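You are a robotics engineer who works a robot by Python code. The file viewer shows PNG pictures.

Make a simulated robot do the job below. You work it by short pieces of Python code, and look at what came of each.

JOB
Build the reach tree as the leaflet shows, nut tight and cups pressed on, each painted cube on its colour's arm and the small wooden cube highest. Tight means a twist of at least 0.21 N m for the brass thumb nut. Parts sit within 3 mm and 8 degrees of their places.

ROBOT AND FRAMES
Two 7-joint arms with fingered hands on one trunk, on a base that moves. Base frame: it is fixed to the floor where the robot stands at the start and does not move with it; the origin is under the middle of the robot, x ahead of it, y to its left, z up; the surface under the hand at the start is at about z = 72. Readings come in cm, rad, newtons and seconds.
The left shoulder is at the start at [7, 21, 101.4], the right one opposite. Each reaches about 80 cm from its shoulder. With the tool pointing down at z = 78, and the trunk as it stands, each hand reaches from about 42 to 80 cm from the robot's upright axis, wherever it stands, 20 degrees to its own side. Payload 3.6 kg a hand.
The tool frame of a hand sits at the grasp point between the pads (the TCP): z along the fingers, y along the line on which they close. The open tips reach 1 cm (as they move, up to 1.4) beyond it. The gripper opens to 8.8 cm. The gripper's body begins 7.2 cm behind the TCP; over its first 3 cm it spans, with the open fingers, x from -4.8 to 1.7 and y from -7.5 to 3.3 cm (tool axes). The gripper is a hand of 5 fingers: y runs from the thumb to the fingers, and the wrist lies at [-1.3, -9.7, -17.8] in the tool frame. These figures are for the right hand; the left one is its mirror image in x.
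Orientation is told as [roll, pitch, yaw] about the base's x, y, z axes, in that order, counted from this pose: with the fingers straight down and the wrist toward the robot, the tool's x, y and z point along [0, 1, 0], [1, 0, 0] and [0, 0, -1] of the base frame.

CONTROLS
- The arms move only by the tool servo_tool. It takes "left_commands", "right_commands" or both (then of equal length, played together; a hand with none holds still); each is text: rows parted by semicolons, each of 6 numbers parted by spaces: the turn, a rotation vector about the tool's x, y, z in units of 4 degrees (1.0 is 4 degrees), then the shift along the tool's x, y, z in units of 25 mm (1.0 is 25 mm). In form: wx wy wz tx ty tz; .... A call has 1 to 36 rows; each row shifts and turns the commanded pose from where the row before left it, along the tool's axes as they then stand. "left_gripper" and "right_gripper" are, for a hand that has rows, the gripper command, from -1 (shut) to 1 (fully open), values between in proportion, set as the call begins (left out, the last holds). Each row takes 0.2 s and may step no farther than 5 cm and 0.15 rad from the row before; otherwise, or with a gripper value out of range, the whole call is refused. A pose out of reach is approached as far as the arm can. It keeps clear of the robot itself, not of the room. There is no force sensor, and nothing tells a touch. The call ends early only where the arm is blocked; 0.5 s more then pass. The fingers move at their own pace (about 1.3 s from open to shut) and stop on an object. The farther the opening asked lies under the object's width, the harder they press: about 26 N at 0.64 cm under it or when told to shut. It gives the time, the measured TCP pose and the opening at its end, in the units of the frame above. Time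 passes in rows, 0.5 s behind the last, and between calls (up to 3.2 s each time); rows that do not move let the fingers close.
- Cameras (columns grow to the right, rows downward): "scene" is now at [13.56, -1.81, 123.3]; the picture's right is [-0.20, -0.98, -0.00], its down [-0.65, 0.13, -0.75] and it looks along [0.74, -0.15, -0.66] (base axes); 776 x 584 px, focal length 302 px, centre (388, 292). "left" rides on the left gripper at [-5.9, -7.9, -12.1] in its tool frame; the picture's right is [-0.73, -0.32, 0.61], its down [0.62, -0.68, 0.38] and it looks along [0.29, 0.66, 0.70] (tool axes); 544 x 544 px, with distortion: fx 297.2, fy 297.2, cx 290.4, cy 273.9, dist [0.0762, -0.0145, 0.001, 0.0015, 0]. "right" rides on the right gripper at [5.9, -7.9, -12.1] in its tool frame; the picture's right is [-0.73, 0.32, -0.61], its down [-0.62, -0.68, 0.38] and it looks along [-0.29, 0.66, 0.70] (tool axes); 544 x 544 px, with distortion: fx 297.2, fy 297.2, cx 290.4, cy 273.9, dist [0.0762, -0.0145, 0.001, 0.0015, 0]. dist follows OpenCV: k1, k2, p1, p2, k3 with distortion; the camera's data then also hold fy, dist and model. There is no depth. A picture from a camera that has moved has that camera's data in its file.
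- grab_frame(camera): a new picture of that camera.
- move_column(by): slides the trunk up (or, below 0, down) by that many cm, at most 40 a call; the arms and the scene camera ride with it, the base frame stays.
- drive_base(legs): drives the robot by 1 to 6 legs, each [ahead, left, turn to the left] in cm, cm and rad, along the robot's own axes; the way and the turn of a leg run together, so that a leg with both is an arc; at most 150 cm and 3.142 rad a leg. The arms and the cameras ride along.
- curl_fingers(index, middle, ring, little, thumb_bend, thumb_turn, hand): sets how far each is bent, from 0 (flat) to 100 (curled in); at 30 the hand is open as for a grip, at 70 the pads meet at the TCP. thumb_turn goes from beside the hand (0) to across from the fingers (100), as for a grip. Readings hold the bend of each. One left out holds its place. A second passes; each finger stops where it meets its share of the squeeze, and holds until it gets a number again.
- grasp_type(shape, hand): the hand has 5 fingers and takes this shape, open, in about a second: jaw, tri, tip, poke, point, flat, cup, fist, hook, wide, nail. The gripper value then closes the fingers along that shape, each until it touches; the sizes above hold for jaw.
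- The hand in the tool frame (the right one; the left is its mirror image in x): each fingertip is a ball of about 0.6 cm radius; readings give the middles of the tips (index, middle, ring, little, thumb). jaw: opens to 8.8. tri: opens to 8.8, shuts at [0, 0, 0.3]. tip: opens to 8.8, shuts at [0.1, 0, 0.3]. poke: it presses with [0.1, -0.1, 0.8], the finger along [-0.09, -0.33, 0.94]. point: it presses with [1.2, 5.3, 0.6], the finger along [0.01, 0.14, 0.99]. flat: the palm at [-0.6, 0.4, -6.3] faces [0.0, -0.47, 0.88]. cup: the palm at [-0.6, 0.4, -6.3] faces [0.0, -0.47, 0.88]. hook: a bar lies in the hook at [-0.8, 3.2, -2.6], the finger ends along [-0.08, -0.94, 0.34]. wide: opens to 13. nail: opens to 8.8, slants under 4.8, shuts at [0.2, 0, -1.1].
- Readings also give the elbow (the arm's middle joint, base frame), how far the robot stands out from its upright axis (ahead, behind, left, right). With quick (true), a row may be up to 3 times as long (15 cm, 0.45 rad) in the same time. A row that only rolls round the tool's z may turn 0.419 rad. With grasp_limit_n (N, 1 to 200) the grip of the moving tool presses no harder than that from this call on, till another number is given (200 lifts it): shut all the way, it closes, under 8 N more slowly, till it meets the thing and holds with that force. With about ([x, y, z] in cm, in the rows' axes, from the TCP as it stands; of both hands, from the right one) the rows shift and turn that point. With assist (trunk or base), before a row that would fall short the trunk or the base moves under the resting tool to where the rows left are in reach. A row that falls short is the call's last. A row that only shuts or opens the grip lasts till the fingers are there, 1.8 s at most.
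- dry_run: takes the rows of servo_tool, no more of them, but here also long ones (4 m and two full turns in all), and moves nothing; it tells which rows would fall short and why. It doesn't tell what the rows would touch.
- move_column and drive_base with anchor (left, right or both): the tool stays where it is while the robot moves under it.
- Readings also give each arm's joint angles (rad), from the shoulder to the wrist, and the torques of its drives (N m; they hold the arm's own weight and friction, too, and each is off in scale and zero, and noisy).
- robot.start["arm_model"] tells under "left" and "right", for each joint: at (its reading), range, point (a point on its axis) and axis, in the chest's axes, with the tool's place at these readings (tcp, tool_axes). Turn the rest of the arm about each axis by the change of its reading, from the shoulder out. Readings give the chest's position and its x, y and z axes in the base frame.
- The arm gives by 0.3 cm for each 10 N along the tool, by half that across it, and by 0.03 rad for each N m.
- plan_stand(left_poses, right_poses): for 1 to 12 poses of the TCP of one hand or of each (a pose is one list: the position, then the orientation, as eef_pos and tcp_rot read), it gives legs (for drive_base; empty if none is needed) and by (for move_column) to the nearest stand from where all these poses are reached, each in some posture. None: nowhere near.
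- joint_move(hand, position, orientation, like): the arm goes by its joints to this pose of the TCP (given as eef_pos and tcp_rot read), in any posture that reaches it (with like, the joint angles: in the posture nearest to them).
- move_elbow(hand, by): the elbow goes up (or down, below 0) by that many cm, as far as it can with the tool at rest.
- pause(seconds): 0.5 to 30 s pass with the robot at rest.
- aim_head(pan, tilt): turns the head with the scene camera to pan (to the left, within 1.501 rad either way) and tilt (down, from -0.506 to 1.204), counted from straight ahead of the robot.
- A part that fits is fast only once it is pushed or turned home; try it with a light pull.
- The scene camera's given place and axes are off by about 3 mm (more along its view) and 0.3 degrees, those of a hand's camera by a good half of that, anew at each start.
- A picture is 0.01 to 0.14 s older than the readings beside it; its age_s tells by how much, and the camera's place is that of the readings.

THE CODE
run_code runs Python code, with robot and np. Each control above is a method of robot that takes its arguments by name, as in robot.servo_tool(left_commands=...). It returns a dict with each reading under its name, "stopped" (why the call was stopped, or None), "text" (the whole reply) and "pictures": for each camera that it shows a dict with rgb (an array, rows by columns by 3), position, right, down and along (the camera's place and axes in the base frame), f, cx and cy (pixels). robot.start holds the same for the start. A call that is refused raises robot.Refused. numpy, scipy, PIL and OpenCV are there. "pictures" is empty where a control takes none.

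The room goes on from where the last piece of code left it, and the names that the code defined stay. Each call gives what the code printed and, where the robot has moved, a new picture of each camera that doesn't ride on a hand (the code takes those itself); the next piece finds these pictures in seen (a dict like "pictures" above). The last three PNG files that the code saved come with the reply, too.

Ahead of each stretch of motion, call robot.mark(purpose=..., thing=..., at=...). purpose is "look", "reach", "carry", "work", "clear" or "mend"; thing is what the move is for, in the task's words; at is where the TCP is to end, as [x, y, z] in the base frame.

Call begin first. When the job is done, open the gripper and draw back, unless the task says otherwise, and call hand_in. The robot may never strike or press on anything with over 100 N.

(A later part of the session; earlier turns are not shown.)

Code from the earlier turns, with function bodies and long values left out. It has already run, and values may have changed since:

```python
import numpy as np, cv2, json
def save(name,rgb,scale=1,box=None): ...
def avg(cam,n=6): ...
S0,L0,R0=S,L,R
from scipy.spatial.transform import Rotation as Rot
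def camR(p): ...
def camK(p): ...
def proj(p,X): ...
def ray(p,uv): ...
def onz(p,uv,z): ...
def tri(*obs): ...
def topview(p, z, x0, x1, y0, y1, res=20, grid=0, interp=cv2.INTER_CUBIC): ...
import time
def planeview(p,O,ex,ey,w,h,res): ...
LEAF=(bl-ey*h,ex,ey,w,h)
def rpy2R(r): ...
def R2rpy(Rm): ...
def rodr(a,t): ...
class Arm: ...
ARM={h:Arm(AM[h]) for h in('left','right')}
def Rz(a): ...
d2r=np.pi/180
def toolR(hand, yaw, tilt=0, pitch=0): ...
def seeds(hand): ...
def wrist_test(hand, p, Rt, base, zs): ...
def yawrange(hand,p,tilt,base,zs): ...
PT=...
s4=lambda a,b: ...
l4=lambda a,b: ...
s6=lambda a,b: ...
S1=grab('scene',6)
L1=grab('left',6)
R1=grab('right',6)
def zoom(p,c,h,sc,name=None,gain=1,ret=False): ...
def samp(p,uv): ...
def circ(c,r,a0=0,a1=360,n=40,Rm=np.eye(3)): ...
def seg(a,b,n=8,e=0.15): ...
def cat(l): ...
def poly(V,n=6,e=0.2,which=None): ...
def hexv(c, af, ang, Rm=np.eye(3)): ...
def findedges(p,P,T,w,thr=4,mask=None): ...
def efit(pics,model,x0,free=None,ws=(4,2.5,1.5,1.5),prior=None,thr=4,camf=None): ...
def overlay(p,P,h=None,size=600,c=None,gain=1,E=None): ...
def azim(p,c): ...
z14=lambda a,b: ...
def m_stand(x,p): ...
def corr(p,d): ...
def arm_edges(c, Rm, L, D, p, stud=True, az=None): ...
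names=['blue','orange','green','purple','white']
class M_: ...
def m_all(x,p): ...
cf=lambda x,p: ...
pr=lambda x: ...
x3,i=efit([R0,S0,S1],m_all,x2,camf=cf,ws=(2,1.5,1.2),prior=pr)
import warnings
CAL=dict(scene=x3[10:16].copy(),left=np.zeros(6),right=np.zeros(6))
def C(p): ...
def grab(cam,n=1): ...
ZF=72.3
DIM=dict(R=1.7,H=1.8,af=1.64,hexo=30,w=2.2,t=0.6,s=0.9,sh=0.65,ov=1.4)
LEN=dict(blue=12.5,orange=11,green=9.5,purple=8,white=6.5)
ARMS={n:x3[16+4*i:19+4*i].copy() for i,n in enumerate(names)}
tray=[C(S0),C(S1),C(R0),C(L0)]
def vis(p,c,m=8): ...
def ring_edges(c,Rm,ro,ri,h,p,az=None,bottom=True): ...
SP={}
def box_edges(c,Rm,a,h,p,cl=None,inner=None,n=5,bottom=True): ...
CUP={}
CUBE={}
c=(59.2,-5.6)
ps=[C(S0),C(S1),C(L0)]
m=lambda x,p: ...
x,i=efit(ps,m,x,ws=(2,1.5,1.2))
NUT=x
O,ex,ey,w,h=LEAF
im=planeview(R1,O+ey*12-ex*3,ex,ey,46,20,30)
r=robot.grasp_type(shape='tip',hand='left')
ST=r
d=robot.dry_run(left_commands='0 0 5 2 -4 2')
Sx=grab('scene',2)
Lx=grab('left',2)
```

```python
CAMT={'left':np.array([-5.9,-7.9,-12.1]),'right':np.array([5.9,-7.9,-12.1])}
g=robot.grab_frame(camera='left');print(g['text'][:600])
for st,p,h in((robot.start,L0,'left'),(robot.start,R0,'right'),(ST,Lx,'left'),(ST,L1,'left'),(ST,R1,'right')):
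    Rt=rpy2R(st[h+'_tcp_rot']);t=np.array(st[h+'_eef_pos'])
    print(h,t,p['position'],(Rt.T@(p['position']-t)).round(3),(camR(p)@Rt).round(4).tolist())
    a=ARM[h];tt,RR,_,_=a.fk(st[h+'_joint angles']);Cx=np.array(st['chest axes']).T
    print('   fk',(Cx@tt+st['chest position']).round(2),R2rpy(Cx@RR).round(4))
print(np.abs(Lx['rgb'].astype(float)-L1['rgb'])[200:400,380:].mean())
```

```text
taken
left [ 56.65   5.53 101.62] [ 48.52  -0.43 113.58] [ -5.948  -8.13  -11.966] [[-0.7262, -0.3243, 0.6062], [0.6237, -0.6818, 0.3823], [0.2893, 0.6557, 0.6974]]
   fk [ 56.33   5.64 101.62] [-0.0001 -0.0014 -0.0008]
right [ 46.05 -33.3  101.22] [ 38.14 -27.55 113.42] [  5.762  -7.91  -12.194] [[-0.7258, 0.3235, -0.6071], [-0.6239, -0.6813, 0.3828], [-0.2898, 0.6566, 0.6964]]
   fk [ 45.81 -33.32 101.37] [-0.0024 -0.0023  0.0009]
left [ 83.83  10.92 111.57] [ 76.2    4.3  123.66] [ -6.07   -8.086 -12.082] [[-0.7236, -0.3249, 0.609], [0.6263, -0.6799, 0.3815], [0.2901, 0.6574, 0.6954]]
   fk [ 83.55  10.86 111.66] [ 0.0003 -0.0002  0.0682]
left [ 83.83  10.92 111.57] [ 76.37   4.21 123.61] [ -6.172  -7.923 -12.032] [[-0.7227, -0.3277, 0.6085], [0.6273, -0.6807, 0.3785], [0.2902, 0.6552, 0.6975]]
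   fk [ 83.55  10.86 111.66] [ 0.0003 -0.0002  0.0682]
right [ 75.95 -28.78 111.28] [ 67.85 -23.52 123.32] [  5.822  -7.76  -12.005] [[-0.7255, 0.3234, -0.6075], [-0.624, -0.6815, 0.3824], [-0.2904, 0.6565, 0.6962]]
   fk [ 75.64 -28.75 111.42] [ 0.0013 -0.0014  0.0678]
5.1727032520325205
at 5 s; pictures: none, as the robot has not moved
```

```python
xs=np.array([93.3,7.16,73.47,6.49,92.13,1.58,-6,93.86,0.38])
for p in (L1,Lx):
    mb=lambda x,p:circ((x[0],x[1],73.47),x[2],60,330,60)
    x,i=efit([p],mb,[93.3,7.16,6.49],ws=(3,1.5));print(x.round(3),proj(p,np.r_[x[:2],73.47]).round(2),i)
    mt=lambda x,p:cat([poly(hexv((x[0],x[1],92.13),1.58,x[2]),4,.25),circ((x[0],x[1],93.86),.38,-90,110,14)])
    x,i=efit([p],mt,[93.3,7.16,-6],ws=(2,1.5));print(x.round(3),proj(p,np.r_[x[:2],92.13]).round(2),i)
    print(p['position'],camR(p).round(4).tolist())
Rx=grab('right',4);print(Rx['position'],R1['position'],Sx['position'],S1['position'])
for a,b in((R1,Rx),(S1,Sx)):
    ga=cv2.cvtColor(a['rgb'],cv2.COLOR_RGB2GRAY);gb=cv2.cvtColor(b['rgb'],cv2.COLOR_RGB2GRAY)
    X=np.array([LEAF[0]+LEAF[1]*u+LEAF[2]*v for u,v in((5,10),(15,10),(5,25),(15,25))])
    ua=proj(a,X).astype(np.float32);ub,_,_=cv2.calcOpticalFlowPyrLK(ga,gb,ua.reshape(-1,1,2),None,winSize=(31,31))
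    print('seen',(ub.reshape(-1,2)-ua).round(2).tolist(),'told',(proj(b,X)-ua).round(2).tolist())
```

```text
[93.184  7.189  6.525] [444.48 329.41] {'n': 58, 'sd': np.float64(0.23), 'se': array([0.015, 0.007, 0.006])}
[93.309  7.161 -6.648] [399.84 285.96] {'n': 38, 'sd': np.float64(0.29), 'se': array([0.014, 0.011, 4.445])}
[ 76.37   4.21 123.61] [[-0.2769, -0.7439, -0.6082], [-0.7233, 0.5781, -0.3778], [0.6326, 0.3353, -0.6981]]
[93.189  7.28   6.543] [444.56 329.67] {'n': 60, 'sd': np.float64(0.38), 'se': array([0.022, 0.014, 0.012])}
[ 93.367   7.264 -13.088] [399.5  285.62] {'n': 38, 'sd': np.float64(0.44), 'se': array([ 0.024,  0.016, 11.294])}
[ 76.2    4.3  123.66] [[-0.2741, -0.7446, -0.6087], [-0.7224, 0.5772, -0.3808], [0.6349, 0.3354, -0.6961]]
[ 67.59 -23.51 123.37] [ 67.85 -23.52 123.32] [ 41.45   0.55 133.23] [ 41.58   0.56 133.21]
seen [[0.3499999940395355, -0.27000001072883606], [0.20999999344348907, -0.6700000166893005], [0.5, -0.4000000059604645], [0.3100000023841858, -0.699999988079071]] told [[0.5, -0.5], [0.46, -0.92], [0.87, -0.51], [0.89, -0.88]]
seen [[-0.20999999344348907, -0.05999999865889549], [-0.25, -0.05999999865889549], [-0.1599999964237213, -0.11999999731779099], [-0.17000000178813934, -0.10999999940395355]] told [[-0.19, 0.0], [-0.27, -0.03], [-0.14, -0.08], [-0.21, -0.11]]
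at 5 s; pictures: none, as the robot has not moved
```

```python
def m_tray(x,p):
    cx,cy,th,a,b,z=x;Rm=Rz(th*d2r)
    V=[np.array([cx,cy,z])+Rm@np.array([sx*a/2,sy*b/2,0]) for sx,sy in((1,-1),(1,1),(-1,1),(-1,-1))]
    return poly(V,20,.1,which=[0,1,3])
x,i=efit(tray,m_tray,[57.2,-23.4,-21.5,26,42,73.2],ws=(6,4,2,1.5));print(x.round(2),i);TRAY=x
save('a.png',np.hstack([overlay(p,m_tray(x,p)[0],size=700) for p in tray[1:3]]))
zoom(R0,(150,470),45,12,'b.png',gain=1.3)
```

```text
[ 71.56 -29.76 -22.22  -5.51  41.55  73.03] {'n': 117, 'sd': np.float64(0.36), 'se': array([3.87 , 1.575, 0.087, 8.406, 0.088, 0.069])}
at 5 s; pictures: a.png, b.png
```

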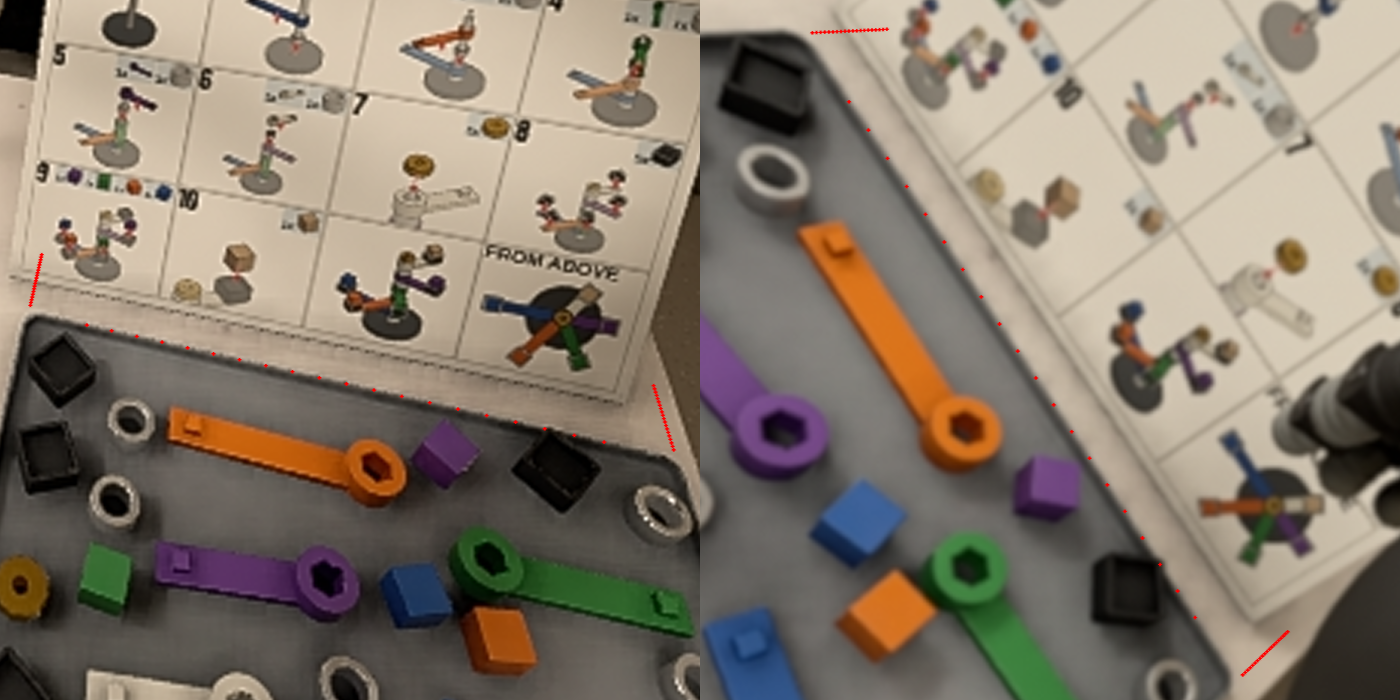

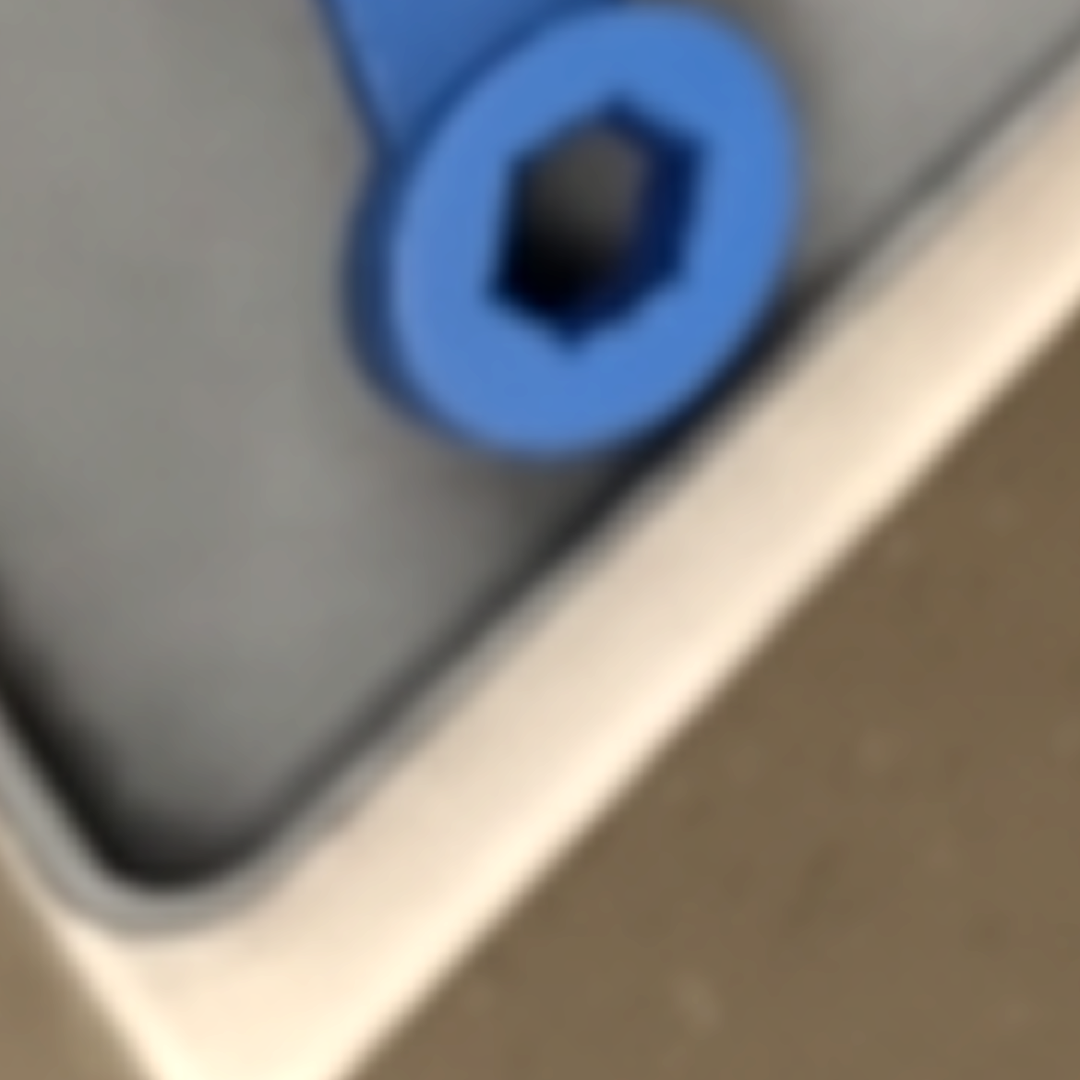

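```python
ZF=72.15;DIM.update(H=2.0,t=0.7)
POST=np.array([93.3,7.17]);ZB=73.47
def sd_box(P,c,Rm,hs):
    q=np.abs((P-c)@Rm)-hs
    return np.linalg.norm(np.maximum(q,0),axis=-1)+np.minimum(q.max(-1),0)
def sd_cyl(P,c,r,z0,z1):
    q=np.stack([np.linalg.norm(P[...,:2]-c[:2],axis=-1)-r,np.abs(P[...,2]-(z0+z1)/2)-(z1-z0)/2],-1)
    return np.linalg.norm(np.maximum(q,0),axis=-1)+np.minimum(q.max(-1),0)
OBS={}
def obox(n,c,th,hs,Rm=None): OBS[n]=('b',np.array(c,float),Rz(th*d2r) if Rm is None else Rm,np.array(hs,float))
def ocyl(n,c,r,z0,z1): OBS[n]=('c',np.array(c[:2],float),r,z0,z1)
def oarm(n,x,y,z,th):
    L=LEN[n];u=np.array([np.cos(th*d2r),np.sin(th*d2r)]);c=np.array([x,y])
    ocyl(n+'_hub',c,1.7,z,z+2.0);obox(n+'_bar',np.r_[c+u*(L+1.4)/2,z+.35],th,[(L+1.4)/2,1.1,.35]);obox(n+'_stud',np.r_[c+u*L,z+1],th,[.45,.45,.4])
for n,x in ARMS.items():oarm(n,x[0],x[1],ZF,x[2])
for n,x in SP.items():ocyl(n,x,1.45,ZF,ZF+1.8)
for n,x in CUP.items():obox(n,(x[0],x[1],ZF+.95),x[2],[1.7,1.7,.95])
for n,x in CUBE.items():obox('k_'+n,(x[0],x[1],(72 if n=='wood' else ZF)+1.25),x[2],[1.25]*3)
ocyl('nut',NUT,1.55,ZF,ZF+1.2)
tc=np.array([56.9,-23.75,72.5]);Rt_=Rz(-22.2*d2r)
for k,(o,hs) in enumerate([((12.95,0,0),(.2,20.8,.55)),((-12.95,0,0),(.2,20.8,.55)),((0,20.6,0),(13.1,.2,.55)),((0,-20.6,0),(13.1,.2,.55))]):obox(f'rim{k}',tc+Rt_@np.array(o),-22.2,hs)
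obox('table',Rz(-21.7*d2r)@np.array([73.9,15,70.6]),-21.7,[25.2,38.6,1.5])
bl_=np.array([80.7,-8.8,72.1]);br_=np.array([64.9,-47.6,72.1]);ex_=(br_-bl_)/np.linalg.norm(br_-bl_);up_=np.array([82.0,-55.0,97.3])-br_;up_-=ex_*(up_@ex_);up_/=np.linalg.norm(up_)
obox('leaflet',(bl_+br_)/2+up_*15.7,0,[21.5,15.9,.4],np.stack([ex_,up_,np.cross(ex_,up_)],1))
obox('display',(42.5,20.2,81.1),0,[7.3,1.6,5],Rot.from_euler('y',-49*d2r).as_matrix())
obox('panel',Rz(-21.7*d2r)@np.array([106,15,105]),-21.7,[4,36,35])
ocyl('base',POST,6.5,72,73.5);ocyl('post',POST,.92,73.5,92.15);ocyl('stub',POST,.4,92.1,93.9)
def sdf(P,skip=()):
    out={}
    for n,o in OBS.items():
        if n in skip: continue
        out[n]=sd_box(P,*o[1:]) if o[0]=='b' else sd_cyl(P,*o[1:])
    return out
def chain(pts,rs,n=3):
    o=[]
    for i in range(len(pts)-1):
        for s in np.linspace(0,1,n,endpoint=False):o.append(list(np.array(pts[i])*(1-s)+np.array(pts[i+1])*s)+[rs[i]*(1-s)+rs[i+1]*s])
    return o+[list(pts[-1])+[rs[-1]]]
def handsph(hand,w):
    y=w/2+.55
    o=chain([(.1,y,.7),(.3,y+.9,-.9),(.5,y*.6+2.6,-3.2),(.7,2.8,-6.2)],[.6,.68,.78,1.1]);lab=['index']*len(o)
    t=chain([(0,-y,.6),(0,-y-.55,-1.5),(0,-y*.6-1.9,-4.2),(0,-3.2,-7)],[.6,.78,1.0,1.6]);o+=t;lab+=['thumb']*len(t)
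    for x,dz in((-.8,0),(-2.2,-.5),(-3.4,-1.4)):
        t=chain([(x,-.3,-3.6+dz*.8),(x,1,-2.2+dz),(x,2.6,-2.6+dz),(x*1.1,2.7,-6.2)],[.6,.7,.8,1.0],2);o+=t;lab+=['curled']*len(t)
    for x in(.4,-1.4,-3.2):
        t=chain([(x,1.5,-7.2),(x,-1.5,-8.7),(x*.7-.4,-4,-10.4)],[1.5,1.6,2.0],2);o+=t;lab+=['palm']*len(t)
    t=chain([(-1.3,-5.6,-12.4),(-1.3,-9.7,-17.8)],[3.6,5.5],3);o+=t;lab+=['wrist']*len(t)
    t=chain([(2,-8,-14),(6.2,-8.6,-12.9)],[1.3,2.2],3);o+=t;lab+=['cam']*len(t)
    o=np.array(o)
    if hand=='left':o[:,0]*=-1
    return o,lab
def clear(hand,p,Rm,w,skip=(),top=1):
    o,lab=handsph(hand,w);P=p+o[:,:3]@Rm.T;res=[]
    for n,d in sdf(P,skip).items():
        d=d-o[:,3];k=d.argmin();res.append((round(float(d[k]),2),n,lab[k]))
    return sorted(res)[:top] if top>1 else min(res)
BASE=(28.2,1.35,3.85);ZS=111.4
GZ=0.65
def pose_for(hand,c,yaw,tilt,pitch=0):
    Rm=toolR(hand,yaw,tilt,pitch);return np.asarray(c,float)-Rm@np.array([0,0,GZ]),Rm
for h in('right','left'):
    print(h,'post',[(z,yawrange(h,[(93.3,7.2,98),(93.3,7.2,z)],30,BASE,ZS)) for z in(75,82,88)])
    for n,x,dia in [(k,v,2.9) for k,v in SP.items()]+[(k+'_hub',v,3.4) for k,v in ARMS.items()]:
        s=''
        for yaw in range(-150,151,10):
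            p,Rm=pose_for(h,(x[0],x[1],ZF+(1.15 if dia<3 else 1.4)),yaw,30)
            if wrist_test(h,p,Rm,BASE,ZS) is None: continue
            c=clear(h,p,Rm,dia+1.0,skip=(n,'table',n.replace('hub','bar')))
            if c[0]>-0.1:s+=f' {yaw}:{c[0]:.1f}'
        print('  ',n,s)
```

```text
right post [(75, '-60..20'), (82, '-70..30'), (88, '-80..40')]
   s1  -150:0.1 -140:0.3 -130:0.1 -90:-0.1 -80:0.1 -70:0.3 -60:0.5 -50:0.3 -40:0.2 -30:0.3 -20:0.5 -10:0.8 0:0.7 10:0.3 60:-0.1 90:-0.1 100:0.1 110:0.3 120:0.3
   s2  -90:0.3 -80:0.3 0:0.2 10:0.5 20:0.1 80:-0.1 90:0.4 100:0.3 110:0.3 120:0.3 130:-0.0
   s3  -150:0.3 -140:0.3 -130:0.3 -120:0.3 -60:0.0 10:-0.1 20:-0.1 30:0.2 40:0.4 50:0.2 60:0.2 70:0.2 80:0.3 90:0.5 100:0.3 110:0.4 120:0.6 130:0.2
   s4  -70:0.0 -60:0.3 -50:0.2 -40:0.0 -30:-0.0 -20:-0.0 -10:0.0 0:0.1 10:0.3 20:0.1 110:-0.0 120:0.3 130:0.2 140:0.1 150:0.0
   s5  -50:0.2 -40:0.6 -30:0.7 -20:0.7 -10:0.6 0:0.3 10:-0.0 140:0.0 150:0.5
   blue_hub  -150:-0.1 -140:-0.1 -130:-0.0 -120:0.1 -110:0.1 -100:0.0 -90:-0.1 -80:-0.1 -70:-0.1 -60:0.0 -50:0.3 -40:0.7 -30:1.1 -20:1.2 -10:0.8 0:0.4 10:0.1 20:-0.1 30:-0.1 40:-0.1 50:0.0 60:0.1 70:0.1 80:0.0 90:-0.0 100:-0.1 110:-0.1 120:0.0 130:0.3 140:0.7 150:1.1
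   orange_hub  -150:0.9 -140:0.5 -130:0.4 -120:0.3 -110:0.3 -100:0.2 -50:0.2 -40:0.2 -30:0.1 -20:0.0 -10:0.0 0:0.0 10:0.2 20:0.6 30:1.1 40:1.0 50:0.5 60:0.2 70:-0.0 110:0.0 120:0.1 130:0.6 140:1.4 150:1.8
   green_hub  -150:0.0 -140:0.0 -130:0.0 -120:0.0 -80:0.1 10:0.0 20:0.5 30:0.7 40:0.3 50:0.2 60:0.2 70:0.2 80:0.2
   purple_hub  -150:0.9 -140:0.8 -130:0.4 -120:-0.0 -70:0.2 -60:0.1 -50:0.1 -40:0.0 -30:0.0 -20:0.0 -10:0.1 0:0.4 10:0.7 20:0.7 30:0.4 40:0.1 50:-0.1 90:0.1 100:0.4 110:0.8 120:1.3 130:1.3 140:0.8 150:0.4
   white_hub  -150:0.7 -140:0.3 -130:-0.0 -30:0.9 -20:0.9 -10:0.9 0:0.9 10:0.9 20:0.5 30:0.3 40:0.1 50:0.1 60:0.3 70:0.7 80:0.8 90:0.9 100:1.1 110:1.2 120:1.5 130:1.6 140:1.5 150:1.5
left post [(75, '-20..80'), (82, '-30..90'), (88, '-30..90')]
   s1  -80:-0.0 -70:0.2 -60:0.4 -50:0.3 -40:0.3 -30:0.3 -20:0.3 -10:0.2 0:0.2 40:-0.1 50:0.1 60:-0.1
   s2  -90:0.1 -80:0.6 -70:0.7 -60:0.5 -50:0.2
   s3  -120:0.1 -110:0.2 -100:0.2 -90:0.2 -80:0.2 -70:0.3 -60:0.4 -50:0.5 -40:0.1
   s4  -60:0.2 -50:0.3 -40:0.1 -30:0.0
   s5 
   blue_hub  -80:-0.1 -70:-0.1 -60:-0.1 -50:0.1 -40:0.5 -30:0.9
   orange_hub  -60:0.3 -50:0.8 -40:1.2 -30:1.7 -20:1.9 -10:1.8 0:1.6 10:1.5 20:1.5 30:1.6
   green_hub  -60:-0.1 -50:-0.0
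   purple_hub  -80:0.3 -70:0.7 -60:1.1 -50:1.4 -40:1.0 -30:0.6 -20:0.3 -10:0.1 0:0.1 10:0.3 20:0.5 30:0.8
   white_hub  -130:-0.1 -120:0.1 -110:0.6 -100:0.7 -90:0.6 -80:0.8 -70:1.1 -60:1.5 -50:1.8 -40:1.6
at 5 s; pictures: none, as the robot has not moved
```

```python
from scipy.ndimage import gaussian_filter1d
def P6(p,Rm,near=None):
    r=np.degrees(R2rpy(Rm))
    if near is not None: r[2]+=360*np.round((near-r[2])/360)
    return np.r_[p,r]
def R6(v): return rpy2R(np.radians(v[3:6]))
def G6(hand,c,yaw,tilt,pitch=0,gz=None):
    Rm=toolR(hand,yaw,tilt,pitch);return P6(np.asarray(c,float)-Rm@np.array([0,0,GZ if gz is None else gz]),Rm,yaw)
def up(v,dz,dx=0,dy=0): v=np.array(v,float);v[:3]+=(dx,dy,dz);return v
def read6(st,h): return np.r_[st[h+'_eef_pos'],np.degrees(st[h+'_tcp_rot'])]
CMD={h:read6(ST,h) for h in('left','right')}
def plan(start,wps,vmax=3.6,wmax=6.5,blend=1.0,ramp=2.0,nmin=1,n=None):
    W=np.array([start]+list(wps),float);ts=[0]
    for a,b in zip(W[:-1],W[1:]):
        ang=np.degrees(np.linalg.norm(Rot.from_matrix(R6(a).T@R6(b)).as_rotvec()));ang=max(ang,np.abs(b[3:]-a[3:]).max())
        ts.append(ts[-1]+max(np.linalg.norm(b[:3]-a[:3])/vmax,ang/wmax,1e-3))
    T=ts[-1];t=np.linspace(0,T,400);D=np.stack([np.interp(t,ts,W[:,k]) for k in range(6)],1)
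    if len(W)>2 and blend>0:
        pad=399;E=np.r_[2*D[0]-D[pad:0:-1],D,2*D[-1]-D[-2:-pad-2:-1]]
        D=gaussian_filter1d(E,blend/T*400,axis=0)[pad:pad+400];D[0]=W[0];D[-1]=W[-1]
    N=n or max(int(np.ceil(T+min(ramp,T))),nmin);tt=np.linspace(0,N,N*20+1);rr=max(min(ramp,N/2),1e-3)
    v=np.minimum(1,np.minimum(tt,N-tt)/rr);s=np.r_[0,np.cumsum((v[1:]+v[:-1])/2)];s=s[::20]/s[-1]*T
    return [np.array([np.interp(u,t,D[:,k]) for k in range(6)]) for u in s[1:]]
def rows(start,ps):
    out=[];a=start
    for b in ps:
        Ra=R6(a);w=Rot.from_matrix(Ra.T@R6(b)).as_rotvec()/np.radians(4);t=Ra.T@(b[:3]-a[:3])/2.5
        out.append(' '.join(f'{u:.4f}' for u in np.r_[w,t]));a=b
    return '; '.join(out)
def gv(w): return float(np.clip(w/4.4-1,-1,1))
LOG=[]
def show(r,hs=('left','right')):
    for h in hs:
        d=read6(r,h)-CMD[h];d[3:]=(d[3:]+180)%360-180
        print(h,'at',read6(r,h).round(2),'err',d.round(2),'open',r[h+'_opening'],'\n   q',r[h+'_joint angles'],'elbow',r[h+'_elbow'])
    print('stopped',r['stopped'],'t',r['clock'],'chest',r['chest position'])
def go(left=None,right=None,lg=None,rg=None,quiet=False,**kw):
    global ST
    ps={h:list(v) for h,v in(('left',left),('right',right)) if v is not None};N=max(len(v) for v in ps.values())
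    for h in ps: ps[h]+=[ps[h][-1]]*(N-len(ps[h]))
    for i in range(0,N,36):
        a=dict(kw)
        for h in ps:
            a[h+'_commands']=rows(CMD[h],ps[h][i:i+36]);g=lg if h=='left' else rg
            if g is not None and i==0:a[h+'_gripper']=gv(g)
        r=robot.servo_tool(**a);ST=r
        for h in ps: CMD[h]=ps[h][i:i+36][-1].copy()
        LOG.append((dict((h,CMD[h].copy()) for h in CMD),r))
        if r['stopped']: print('STOPPED',r['text']);break
    extra=[l for l in r['text'].split('\n') if not any(l.startswith(k) for k in('clock','left_','right_','trunk travel','robot x','stands out','chest ','head pan'))]
    if extra:print('TEXT',extra)
    if not quiet: show(r,ps.keys())
    return r
def dry(hand,ps,start=None):
    ps=list(ps)
    if len(ps)>36: ps=[ps[int(round(k))] for k in np.linspace(0,len(ps)-1,36)]
    t=robot.dry_run(**{hand+'_commands':rows(CMD[hand],ps)})['text'];return '\n'.join(l for l in t.split('\n') if 'fingertips' not in l)
def pathclear(hand,ps,w,skip=()):
    return min((clear(hand,v[:3],R6(v),w,skip)+(i,) for i,v in enumerate(ps)))
g1=G6('left',(SP['s1'][0],SP['s1'][1],ZF+1.15),-25,30)
ps=plan(CMD['left'],[up(g1,16,1,3),up(g1,6)],blend=1.5)
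print(len(ps),pathclear('left',ps,4));print(dry('left',ps+[g1]))
print(clear('left',g1[:3],R6(g1),3.9,top=5))
```

```text
15 (4.87, 's1', 'index', 14)
every row is in reach
[(0.35, 'c1', 'curled'), (0.38, 's2', 'thumb'), (0.45, 's1', 'thumb'), (0.61, 'table', 'index'), (1.22, 'c2', 'thumb')]
at 5 s; pictures: scene
```

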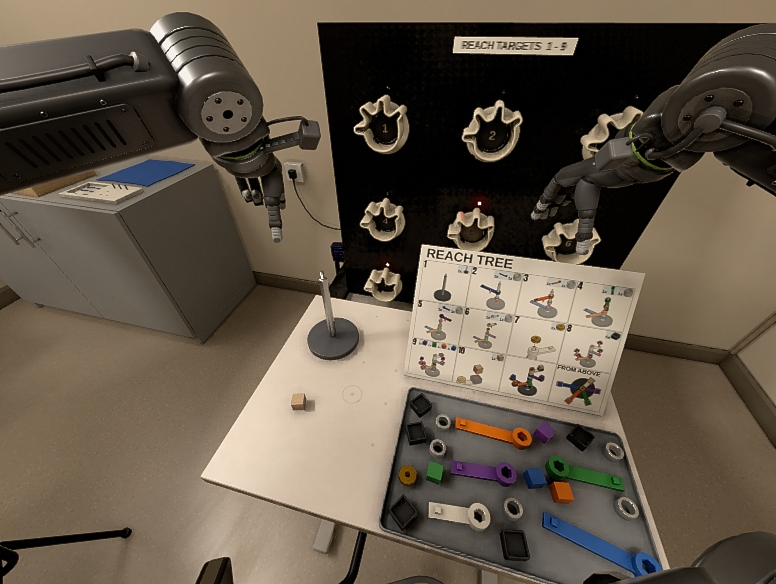

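```python
robot.mark(purpose='reach',thing='first spacer',at=g1[:3].round(1).tolist())
r=go(left=ps,lg=4.0)
print(r['left_fingertips'],r['left_bend'])
PICS=[S0,S1,L0,L1,R0,R1]
L2=grab('left',3);S2=grab('scene',3);save('a.png',L2['rgb'],2)
def drawhand(p,hand,v,w,h=60,size=900,gain=1.5):
    o,lab=handsph(hand,w);P=v[:3]+o[:,:3]@R6(v).T;im,M=zoom(p,proj(p,v[:3]+R6(v)@np.array([0,-1,-4.])),h,size/(2*h),gain=gain)
    for q,rr,l in zip(P,o[:,3],lab):
        if l in('wrist','cam'):continue
        u=M@np.r_[proj(p,q),1];cv2.circle(im,tuple(u.round().astype(int)),int(rr*p['f']/((q-p['position'])@camR(p)[2])*M[0,0]),dict(index=(255,0,0),thumb=(0,255,0),curled=(0,255,255),palm=(255,255,0))[l],1,cv2.LINE_AA)
    return im
save('b.png',drawhand(C(S2),'left',read6(r,'left'),4.0))
```

```text
TEXT ["left joints allow a turn about the tool's z of: [2.269, -2.094]"]
left at [ 67.7  -14.16  79.86 -30.08   0.17 -25.15] err [-0.34 -0.07 -0.   -0.08  0.17 -0.15] open 3.95 
   q [1.326, 0.162, -1.869, 1.808, 0.555, -0.737, 1.785] elbow [62.37, 26.96, 102.85]
stopped None t 9.7 chest [28.12, 1.34, 111.36]
[[0.02, 2.55, 0.31], [0.76, -0.36, -3.89], [2.12, -0.6, -4.64], [2.96, -0.8, -5.2], [-0.03, -2.59, 0.26]] [52.0, 93.0, 95.0, 96.0, 52.0, 100.0]
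at 10 s; pictures: scene, a.png, b.png
```

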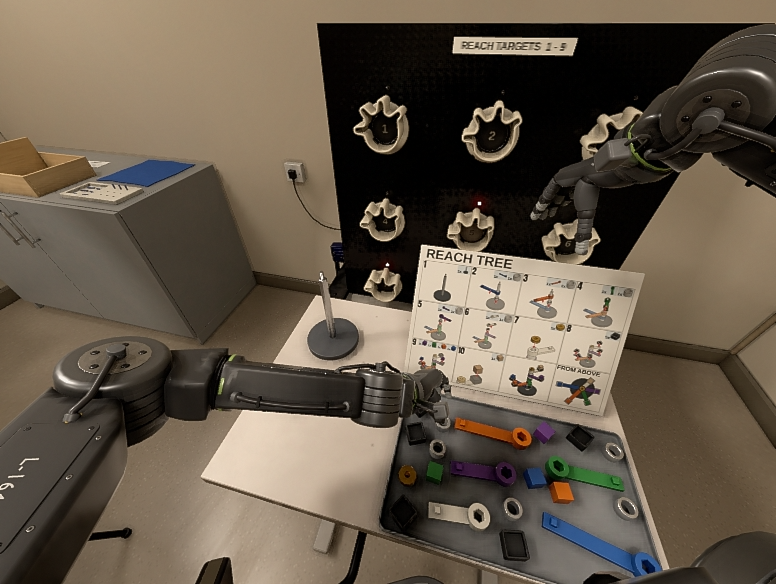

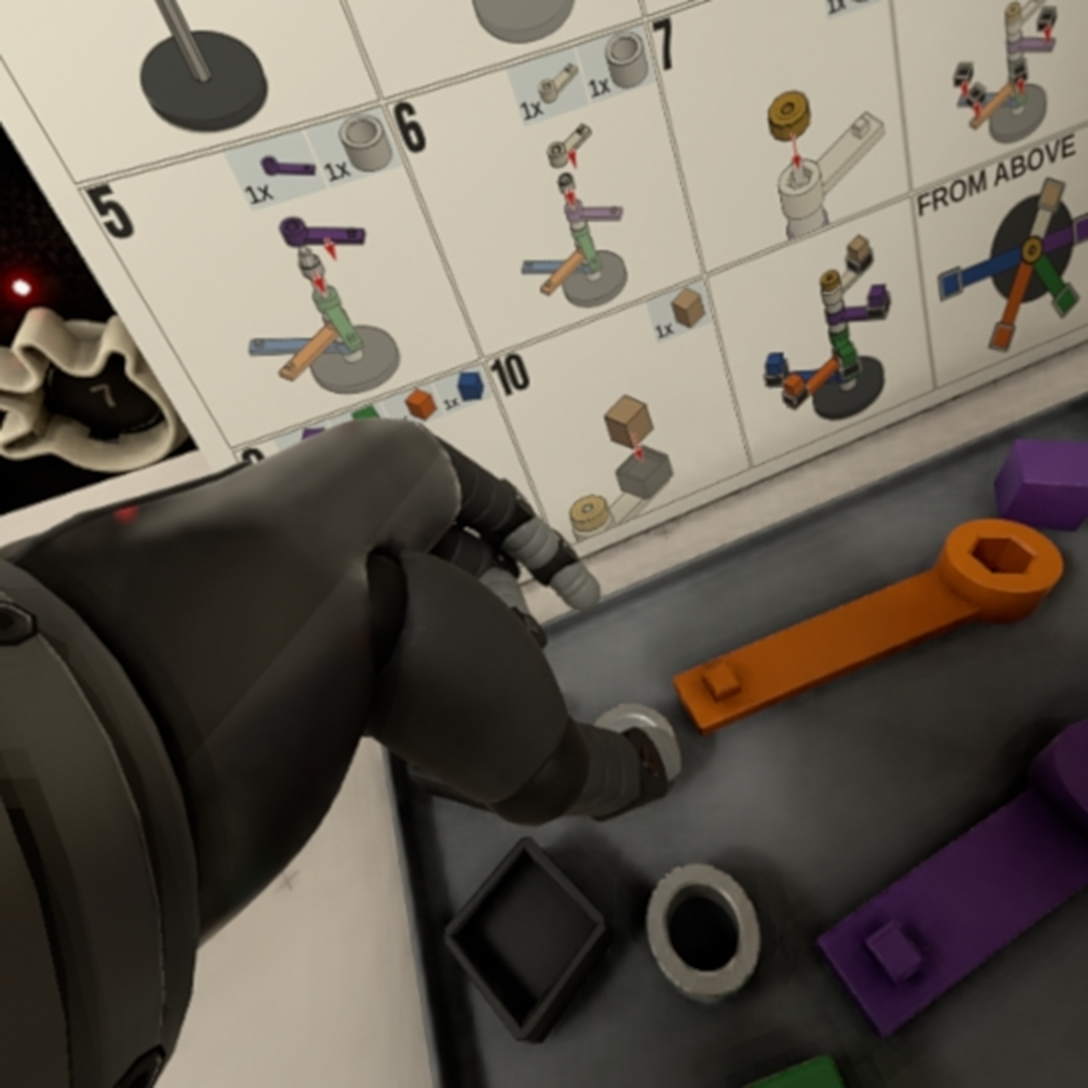

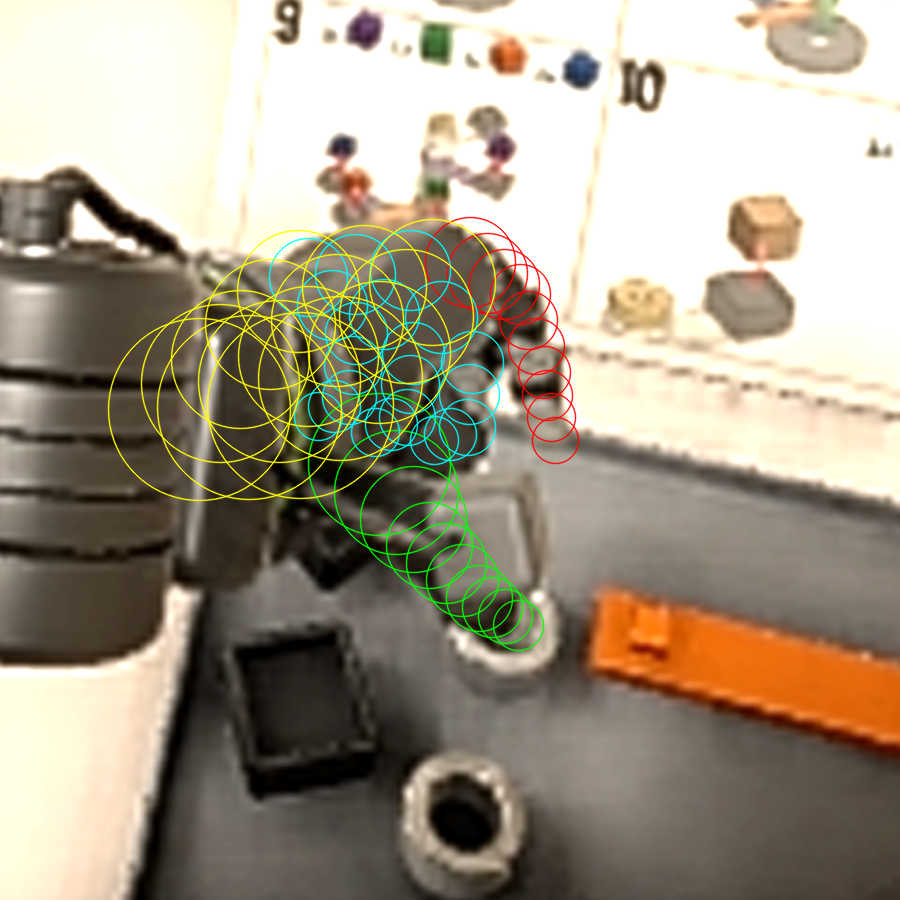

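```python
GZ=0.3
def handsph(hand,w):
    y=w/2+.6
    o=chain([(0,y,.3),(.2,y+.9,-1.2),(.5,y*.6+2.5,-3.3),(.7,2.8,-6.2)],[.6,.68,.78,1.2]);lab=['index']*len(o)
    t=chain([(0,-y,.28),(0,-y*.9-1.1,-1.7),(0,-y*.6-2.0,-4.2),(0,-3.2,-7)],[.6,.78,1.05,1.6]);o+=t;lab+=['thumb']*len(t)
    for x,dz in((-.8,0),(-2.2,-.5),(-3.4,-1.4)):
        t=chain([(x,-.35,-3.9+dz*.9),(x,1,-2.5+dz),(x,2.6,-2.9+dz),(x*1.1,2.7,-6.2)],[.6,.7,.8,1.0],2);o+=t;lab+=['curled']*len(t)
    for x in(.4,-1.4,-3.2):
        t=chain([(x,1.5,-7.2),(x,-1.5,-8.7),(x*.7-.4,-4,-10.4)],[1.5,1.6,2.0],2);o+=t;lab+=['palm']*len(t)
    t=chain([(-1.3,-5.6,-12.4),(-1.3,-9.7,-17.8)],[3.6,5.5],3);o+=t;lab+=['wrist']*len(t)
    t=chain([(2,-8,-14),(6.2,-8.6,-12.9)],[1.3,2.2],3);o+=t;lab+=['cam']*len(t)
    o=np.array(o)
    if hand=='left':o[:,0]*=-1
    return o,lab
RCT={'left':np.array([[-0.7259,-0.3239,0.6068],[0.6238,-0.6815,0.3827],[0.2896,0.6563,0.6967]]),'right':np.array([[-0.7259,0.3239,-0.6068],[-0.6238,-0.6815,0.3827],[-0.2896,0.6563,0.6967]])}
for h in RCT:U,_,Vt=np.linalg.svd(RCT[h]);RCT[h]=U@Vt
def toolof(p):
    h=p['cam'];Rt=camR(p).T@RCT[h];return p['position']-Rt@CAMT[h],Rt
def spheres_world(st,excl=None):
    out=[]
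    for h in('left','right'):
        v=read6(st,h);o,lab=handsph(h,st[h+'_opening']);k=np.array([not(h==excl and l in('cam','wrist')) for l in lab])
        out.append(np.c_[v[:3]+o[k,:3]@R6(v).T,o[k,3]])
        if h!=excl:
            W=v[:3]+R6(v)@np.array([1.3 if h=='left' else -1.3,-9.7,-17.8]);out.append(np.array(chain([W,st[h+'_elbow']],[5,7],8)))
    return np.vstack(out)
def grab(cam,n=2):
    ps=[robot.grab_frame(camera=cam)['pictures'][cam] for _ in range(n)]
    p=dict(ps[-1]);p['cam']=cam;p['st']=ST;p['cmd']={h:CMD[h].copy() for h in CMD}
    if n>1: p['rgb']=np.mean([q['rgb'].astype(float) for q in ps],0).round().astype(np.uint8)
    p['id']=len(ALL);ALL.append(p);p['obs']=dict(OBS);return p
ALL=[]
for p,st in((S0,robot.start),(L0,robot.start),(R0,robot.start),(S1,None),(L1,None),(R1,None),(L2,ST),(S2,ST)):
    p['id']=len(ALL);ALL.append(p);p['st']=st;p['obs']=dict(OBS)
def occluded(p,P,skip=(),marg=0.25):
    c=p['position'];d=c-P;Ln=np.linalg.norm(d,axis=1,keepdims=True);d=d/Ln;occ=np.zeros(len(P),bool)
    if p.get('st') is not None:
        sp=spheres_world(p['st'],p['cam']);v=sp[None,:,:3]-P[:,None];t=np.clip((v*d[:,None]).sum(2),0,Ln-2.5)
        occ|=(np.linalg.norm(v-t[...,None]*d[:,None],axis=2)<sp[:,3]+marg).any(1)
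    ts=np.r_[np.arange(.3,4,.25),np.arange(4,26,.6)];Q=P[:,None]+ts[None,:,None]*d[:,None];inr=ts[None]<Ln
    for n,o in p['obs'].items():
        if n in skip or n in('table','panel'):continue
        s=sd_box(Q,*o[1:]) if o[0]=='b' else sd_cyl(Q,*o[1:]);occ|=((s<0.08)&inr).any(1)
    return occ
PAR={}
def par(n,v,s): PAR[n]=[float(v),float(v),s]
class G:
    def __init__(s,over=None):s.used=[];s.over=over or {}
    def __call__(s,*ns):
        o=[]
        for n in ns:
            if n not in s.used:s.used.append(n)
            o.append(s.over.get(n,PAR[n][0]))
        return o[0] if len(o)==1 else o
def camnames(p):
    a=[f"m_{p['cam']}{k}" for k in range(6)];b=[f"p{p['id']}_{k}" for k in range(6)]
    for k in range(6):
        if a[k] not in PAR:par(a[k],0,(0.3 if p['cam']=='scene' else .17))
        if b[k] not in PAR:par(b[k],0,(0.07 if k<3 else .1))
    return a,b
def CC(p,own=True):
    a,b=camnames(p);return corr(p,np.array([PAR[i][0]+(PAR[j][0] if own else 0) for i,j in zip(a,b)]))
def BA(blocks,ws=(2.5,1.5,1.2),free=None,sig=0.5,thr=5,verbose=True,it=3):
    # blocks: (pic, model(g,p0), skip names)
    for w in ws:
        B=[]
        for p,m,skip in blocks:
            q=CC(p);g=G();P,T=m(g,p);e,n,ok=findedges(q,P,T,w,thr);ok&=((P-q['position'])@camR(q)[2]>3)
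            if ok.sum()>3: ok&=~occluded(q,P,skip)
            if ok.sum()>3:B.append((p,m,g.used,e,n,ok))
        nm=[]
        for p,m,u,*_ in B:
            for k in u+sum(camnames(p),[]):
                if k not in nm and (free is None or free(k)):nm.append(k)
        ix={k:i for i,k in enumerate(nm)}
        for _ in range(it):
            Hm=np.diag([1/PAR[k][2]**2 for k in nm]);b=np.array([(PAR[k][1]-PAR[k][0])/PAR[k][2]**2 for k in nm]);rs=[]
            for p,m,u,e,n,ok in B:
                q=CC(p);P=m(G(),p)[0][ok];f=lambda q,P:((proj(q,P)-e[ok])*n[ok]).sum(1);r0=f(q,P);J=[];I=[]
                for k in u:
                    if k in ix:J.append((f(q,m(G({k:PAR[k][0]+1e-3}),p)[0][ok])-r0)/1e-3);I.append(ix[k])
                a,c=camnames(p)
                for k in range(6):
                    if a[k] in ix or c[k] in ix:
                        d=np.zeros(6);d[k]=1e-3;j=(f(corr(q,d),P)-r0)/1e-3
                        for z in(a[k],c[k]):
                            if z in ix:J.append(j);I.append(ix[z])
                rs.append(r0)
                if not J:continue
                J=np.array(J).T;wt=1/(1+(r0/max(.35,w/4))**2)/sig**2
                Hm[np.ix_(I,I)]+=J.T@(J*wt[:,None]);b[I]-=J.T@(wt*r0)
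            dx=np.linalg.solve(Hm,b)
            for k,d in zip(nm,dx):PAR[k][0]+=d
    BA.se=dict(zip(nm,np.sqrt(np.diag(np.linalg.inv(Hm)))));BA.B=B;BA.rs=rs
    if verbose:print('BA n',sum(map(len,rs)),'sd',round(1.48*np.median(np.abs(np.concatenate(rs))),3))
def pv(*ns):print(' '.join(f"{n}={PAR[n][0]:.3f}"+(f"({BA.se[n]:.3f})" if n in BA.se else '') for n in ns))
def val(*ns): return np.array([PAR[n][0] for n in ns])
for k,v in dict(R=1.7,H=2.0,af=1.66,w=2.2,t=.7,s=.9,sh=.6,ov=1.4,ro=1.45,ri=.95,rh=1.8,ca=3.4,ci=2.85,ch=1.9,ka=2.5,nr=1.52,ni=.4,nh=1.2).items():par(k,v,.3)
par('zf',72.15,.15);par('zt',72.0,.15)
for n,x in ARMS.items():par(n+'x',x[0],1);par(n+'y',x[1],1);par(n+'a',x[2],5)
for n,x in SP.items():par(n+'x',x[0],1);par(n+'y',x[1],1)
for n,x in CUP.items():par(n+'x',x[0],1);par(n+'y',x[1],1);par(n+'a',x[2],5)
for n,x in CUBE.items():par('k_'+n+'x',x[0],1);par('k_'+n+'y',x[1],1);par('k_'+n+'a',x[2],5)
par('nutx',59.35,1);par('nuty',-5.7,1)
for k,v in dict(px=93.3,py=7.17,zb=73.47,rb=6.5,zh=92.13,paf=1.6,zs=93.86,rs=.4).items():par(k,v,.5)
par('pa',-6,5)
def dims(g):
    D=dict(zip(['R','H','af','w','t','s','sh','ov'],g('R','H','af','w','t','s','sh','ov')));D['hexo']=30;return D
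def fixed(*ns): return [PAR[n][1] for n in ns]
def arm_edges(c,Rm,L,D,p,cl,stud=True):
    c=np.asarray(c,float);W=lambda *v:c+Rm@np.array(v,float);a=np.degrees(np.arctan2(cl[1],cl[0]))
    e=[circ(W(0,0,D['H']),D['R'],0,360,36,Rm),poly(hexv(W(0,0,D['H']),D['af'],D['hexo'],Rm),4,.25)]
    if np.hypot(cl[0],cl[1])>.3*cl[2]:
        t=np.linspace(a-60,a+60,12);t=t[np.abs((t+180)%360-180)>48]
        for u in t: e.append(circ(c,D['R'],u,u,1,Rm))
    w=D['w']/2;E=L+D['ov'];x0=D['R']+(2.0 if cl[0]<0 else 0.3)
    for sg in(1,-1):
        z=0 if cl[1]*sg>1.1 else D['t']
        e.append(seg(W(x0,sg*w,z),W(E,sg*w,z),14,.05))
    z=0 if cl[0]>L+1.4 else D['t'];e.append(seg(W(E,-w,z),W(E,w,z),5))
    if stud:
        s=D['s']/2;z=D['t']+D['sh']
        e.append(poly([W(L-s,-s,z),W(L+s,-s,z),W(L+s,s,z),W(L-s,s,z)],3,.3))
    return cat(e)
def locam(n,p):
    x,y=fixed(n+'x',n+'y');a=PAR[n+'a'][1] if n+'a' in PAR else 0
    return Rz(a*d2r).T@(p['position']-np.array([x,y,72.2]))
def M_arm(n): return lambda g,p:arm_edges(g(n+'x',n+'y','zf'),Rz(g(n+'a')*d2r),LEN[n],dims(g),p,locam(n,p))
def M_ring(n,ks=('ro','ri','rh')):
    def m(g,p):
        cl=locam(n,p);return ring_edges(g(n+'x',n+'y','zf'),np.eye(3),*g(*ks),p,az=np.degrees(np.arctan2(cl[1],cl[0])),bottom=n=='nut' and np.hypot(cl[0],cl[1])>.3*cl[2])
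    return m
def M_cup(n): return lambda g,p:box_edges(g(n+'x',n+'y','zf'),Rz(g(n+'a')*d2r),g('ca'),g('ch'),p,cl=locam(n,p),inner=g('ci'))
def M_cube(n): return lambda g,p:box_edges(g(n+'x',n+'y','zt' if n=='k_wood' else 'zf'),Rz(g(n+'a')*d2r),g('ka'),g('ka'),p,cl=locam(n,p))
def M_stand(g,p):
    cx,cy=g('px','py');a=azim(p,POST.tolist()+[0])
    e=[circ((cx,cy,g('zb')),g('rb'),a+60,a+300,60),circ((cx,cy,g('zt')),g('rb'),a-50,a+50,20)]
    if p['cam']!='scene':
        e+=[poly(hexv((cx,cy,g('zh')),g('paf'),g('pa')),3,.3,which=[k for k in range(6) if np.cos((-6+30+60*k-a)*d2r)>-.7]),circ((cx,cy,g('zs')),g('rs'),a+100,a+260,8)]
    return cat(e)
MOD={}
for n in ARMS:MOD[n]=(M_arm(n),(n+'_hub',n+'_bar',n+'_stud'))
for n in SP:MOD[n]=(M_ring(n),(n,))
MOD['nut']=(M_ring('nut',('nr','ni','nh')),('nut',))
for n in CUP:MOD[n]=(M_cup(n),(n,))
for n in CUBE:MOD['k_'+n]=(M_cube('k_'+n),('k_'+n,))
MOD['stand']=(M_stand,('base','stub'))
for k in range(6):par(f'm_scene{k}',0,.3);PAR[f'm_scene{k}'][0]=CAL['scene'][k]
def blocks_for(ps,only=None): return [(p,m,sk) for p in ps for n,(m,sk) in MOD.items() if (only is None or n in only) and sk[0] in p['obs']]
t0=time.time()
BA(blocks_for(ALL),ws=(4,2.5),free=lambda k:k.startswith('m_') or(k[0]=='p' and '_' in k))
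BA(blocks_for(ALL),ws=(2,1.5,1.2));print(time.time()-t0)
pv('R','H','af','w','t','s','sh','ov','ro','ri','rh','ca','ci','ch','ka','nr','ni','nh','zf','zt');pv('px','py','zb','rb','zh','paf','zs','rs','pa');pv('s1x','s1y','s2x','s2y')
for c in('scene','left','right'):pv(*[f'm_{c}{k}' for k in range(6)])
for p in ALL:print(p['id'],p['cam'],val(*camnames(p)[1]).round(2))
def view(p,only=None,size=1088,c=None,h=None,gain=1.3,B=None):
    q=CC(p);P=np.vstack([m(G(),pp)[0][ok] for pp,m,u,e,n,ok in (B or BA.B) if pp is p and (only is None or m in only)])
    return overlay(q,P,size=size,c=c,h=h,gain=gain)
save('a.png',view(L2,c=(372,400),h=172))
```

```text
BA n 5864 sd 0.397
BA n 5521 sd 0.226
26.10763692855835
R=1.695(0.003) H=1.862(0.013) af=1.631(0.007) w=2.189(0.012) t=0.653(0.023) s=0.885(0.013) sh=0.659(0.023) ov=1.395(0.013) ro=1.451(0.004) ri=0.934(0.004) rh=1.594(0.017) ca=3.396(0.009) ci=2.886(0.010) ch=1.755(0.018) ka=2.455(0.007) nr=1.536(0.008) ni=0.431(0.009) nh=0.860(0.040) zf=72.238(0.076) zt=71.971(0.082)
px=93.387(0.118) py=7.211(0.110) zb=73.281(0.086) rb=6.519(0.013) zh=92.061(0.085) paf=1.598(0.037) zs=93.809(0.089) rs=0.386(0.033) pa=-6.643(4.051)
s1x=67.770(0.100) s1y=-14.453(0.089) s2x=63.144(0.098) s2y=-12.156(0.087)
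m_scene0=0.325(0.105) m_scene1=0.285(0.109) m_scene2=0.373(0.095) m_scene3=0.095(0.078) m_scene4=-0.194(0.092) m_scene5=-0.042(0.082)
m_left0=-0.060(0.095) m_left1=-0.019(0.099) m_left2=0.019(0.079) m_left3=0.055(0.087) m_left4=-0.013(0.082) m_left5=0.054(0.084)
m_right0=0.060(0.100) m_right1=0.051(0.099) m_right2=-0.032(0.093) m_right3=0.027(0.091) m_right4=0.061(0.096) m_right5=0.081(0.086)
0 scene [-0.02 -0.03 -0.    0.02 -0.03  0.01]
1 left [-0.05  0.   -0.    0.03 -0.07 -0.02]
2 right [0.   0.01 0.02 0.01 0.03 0.09]
3 scene [ 0.03  0.02  0.02 -0.    0.01 -0.01]
4 left [ 0.05  0.02  0.05 -0.03  0.05  0.16]
5 right [ 0.01 -0.   -0.03  0.   -0.01 -0.06]
6 left [-0.01 -0.03 -0.05  0.01  0.01 -0.12]
7 scene [ 0.01  0.02  0.01 -0.01 -0.   -0.  ]
at 10 s; pictures: a.png
```

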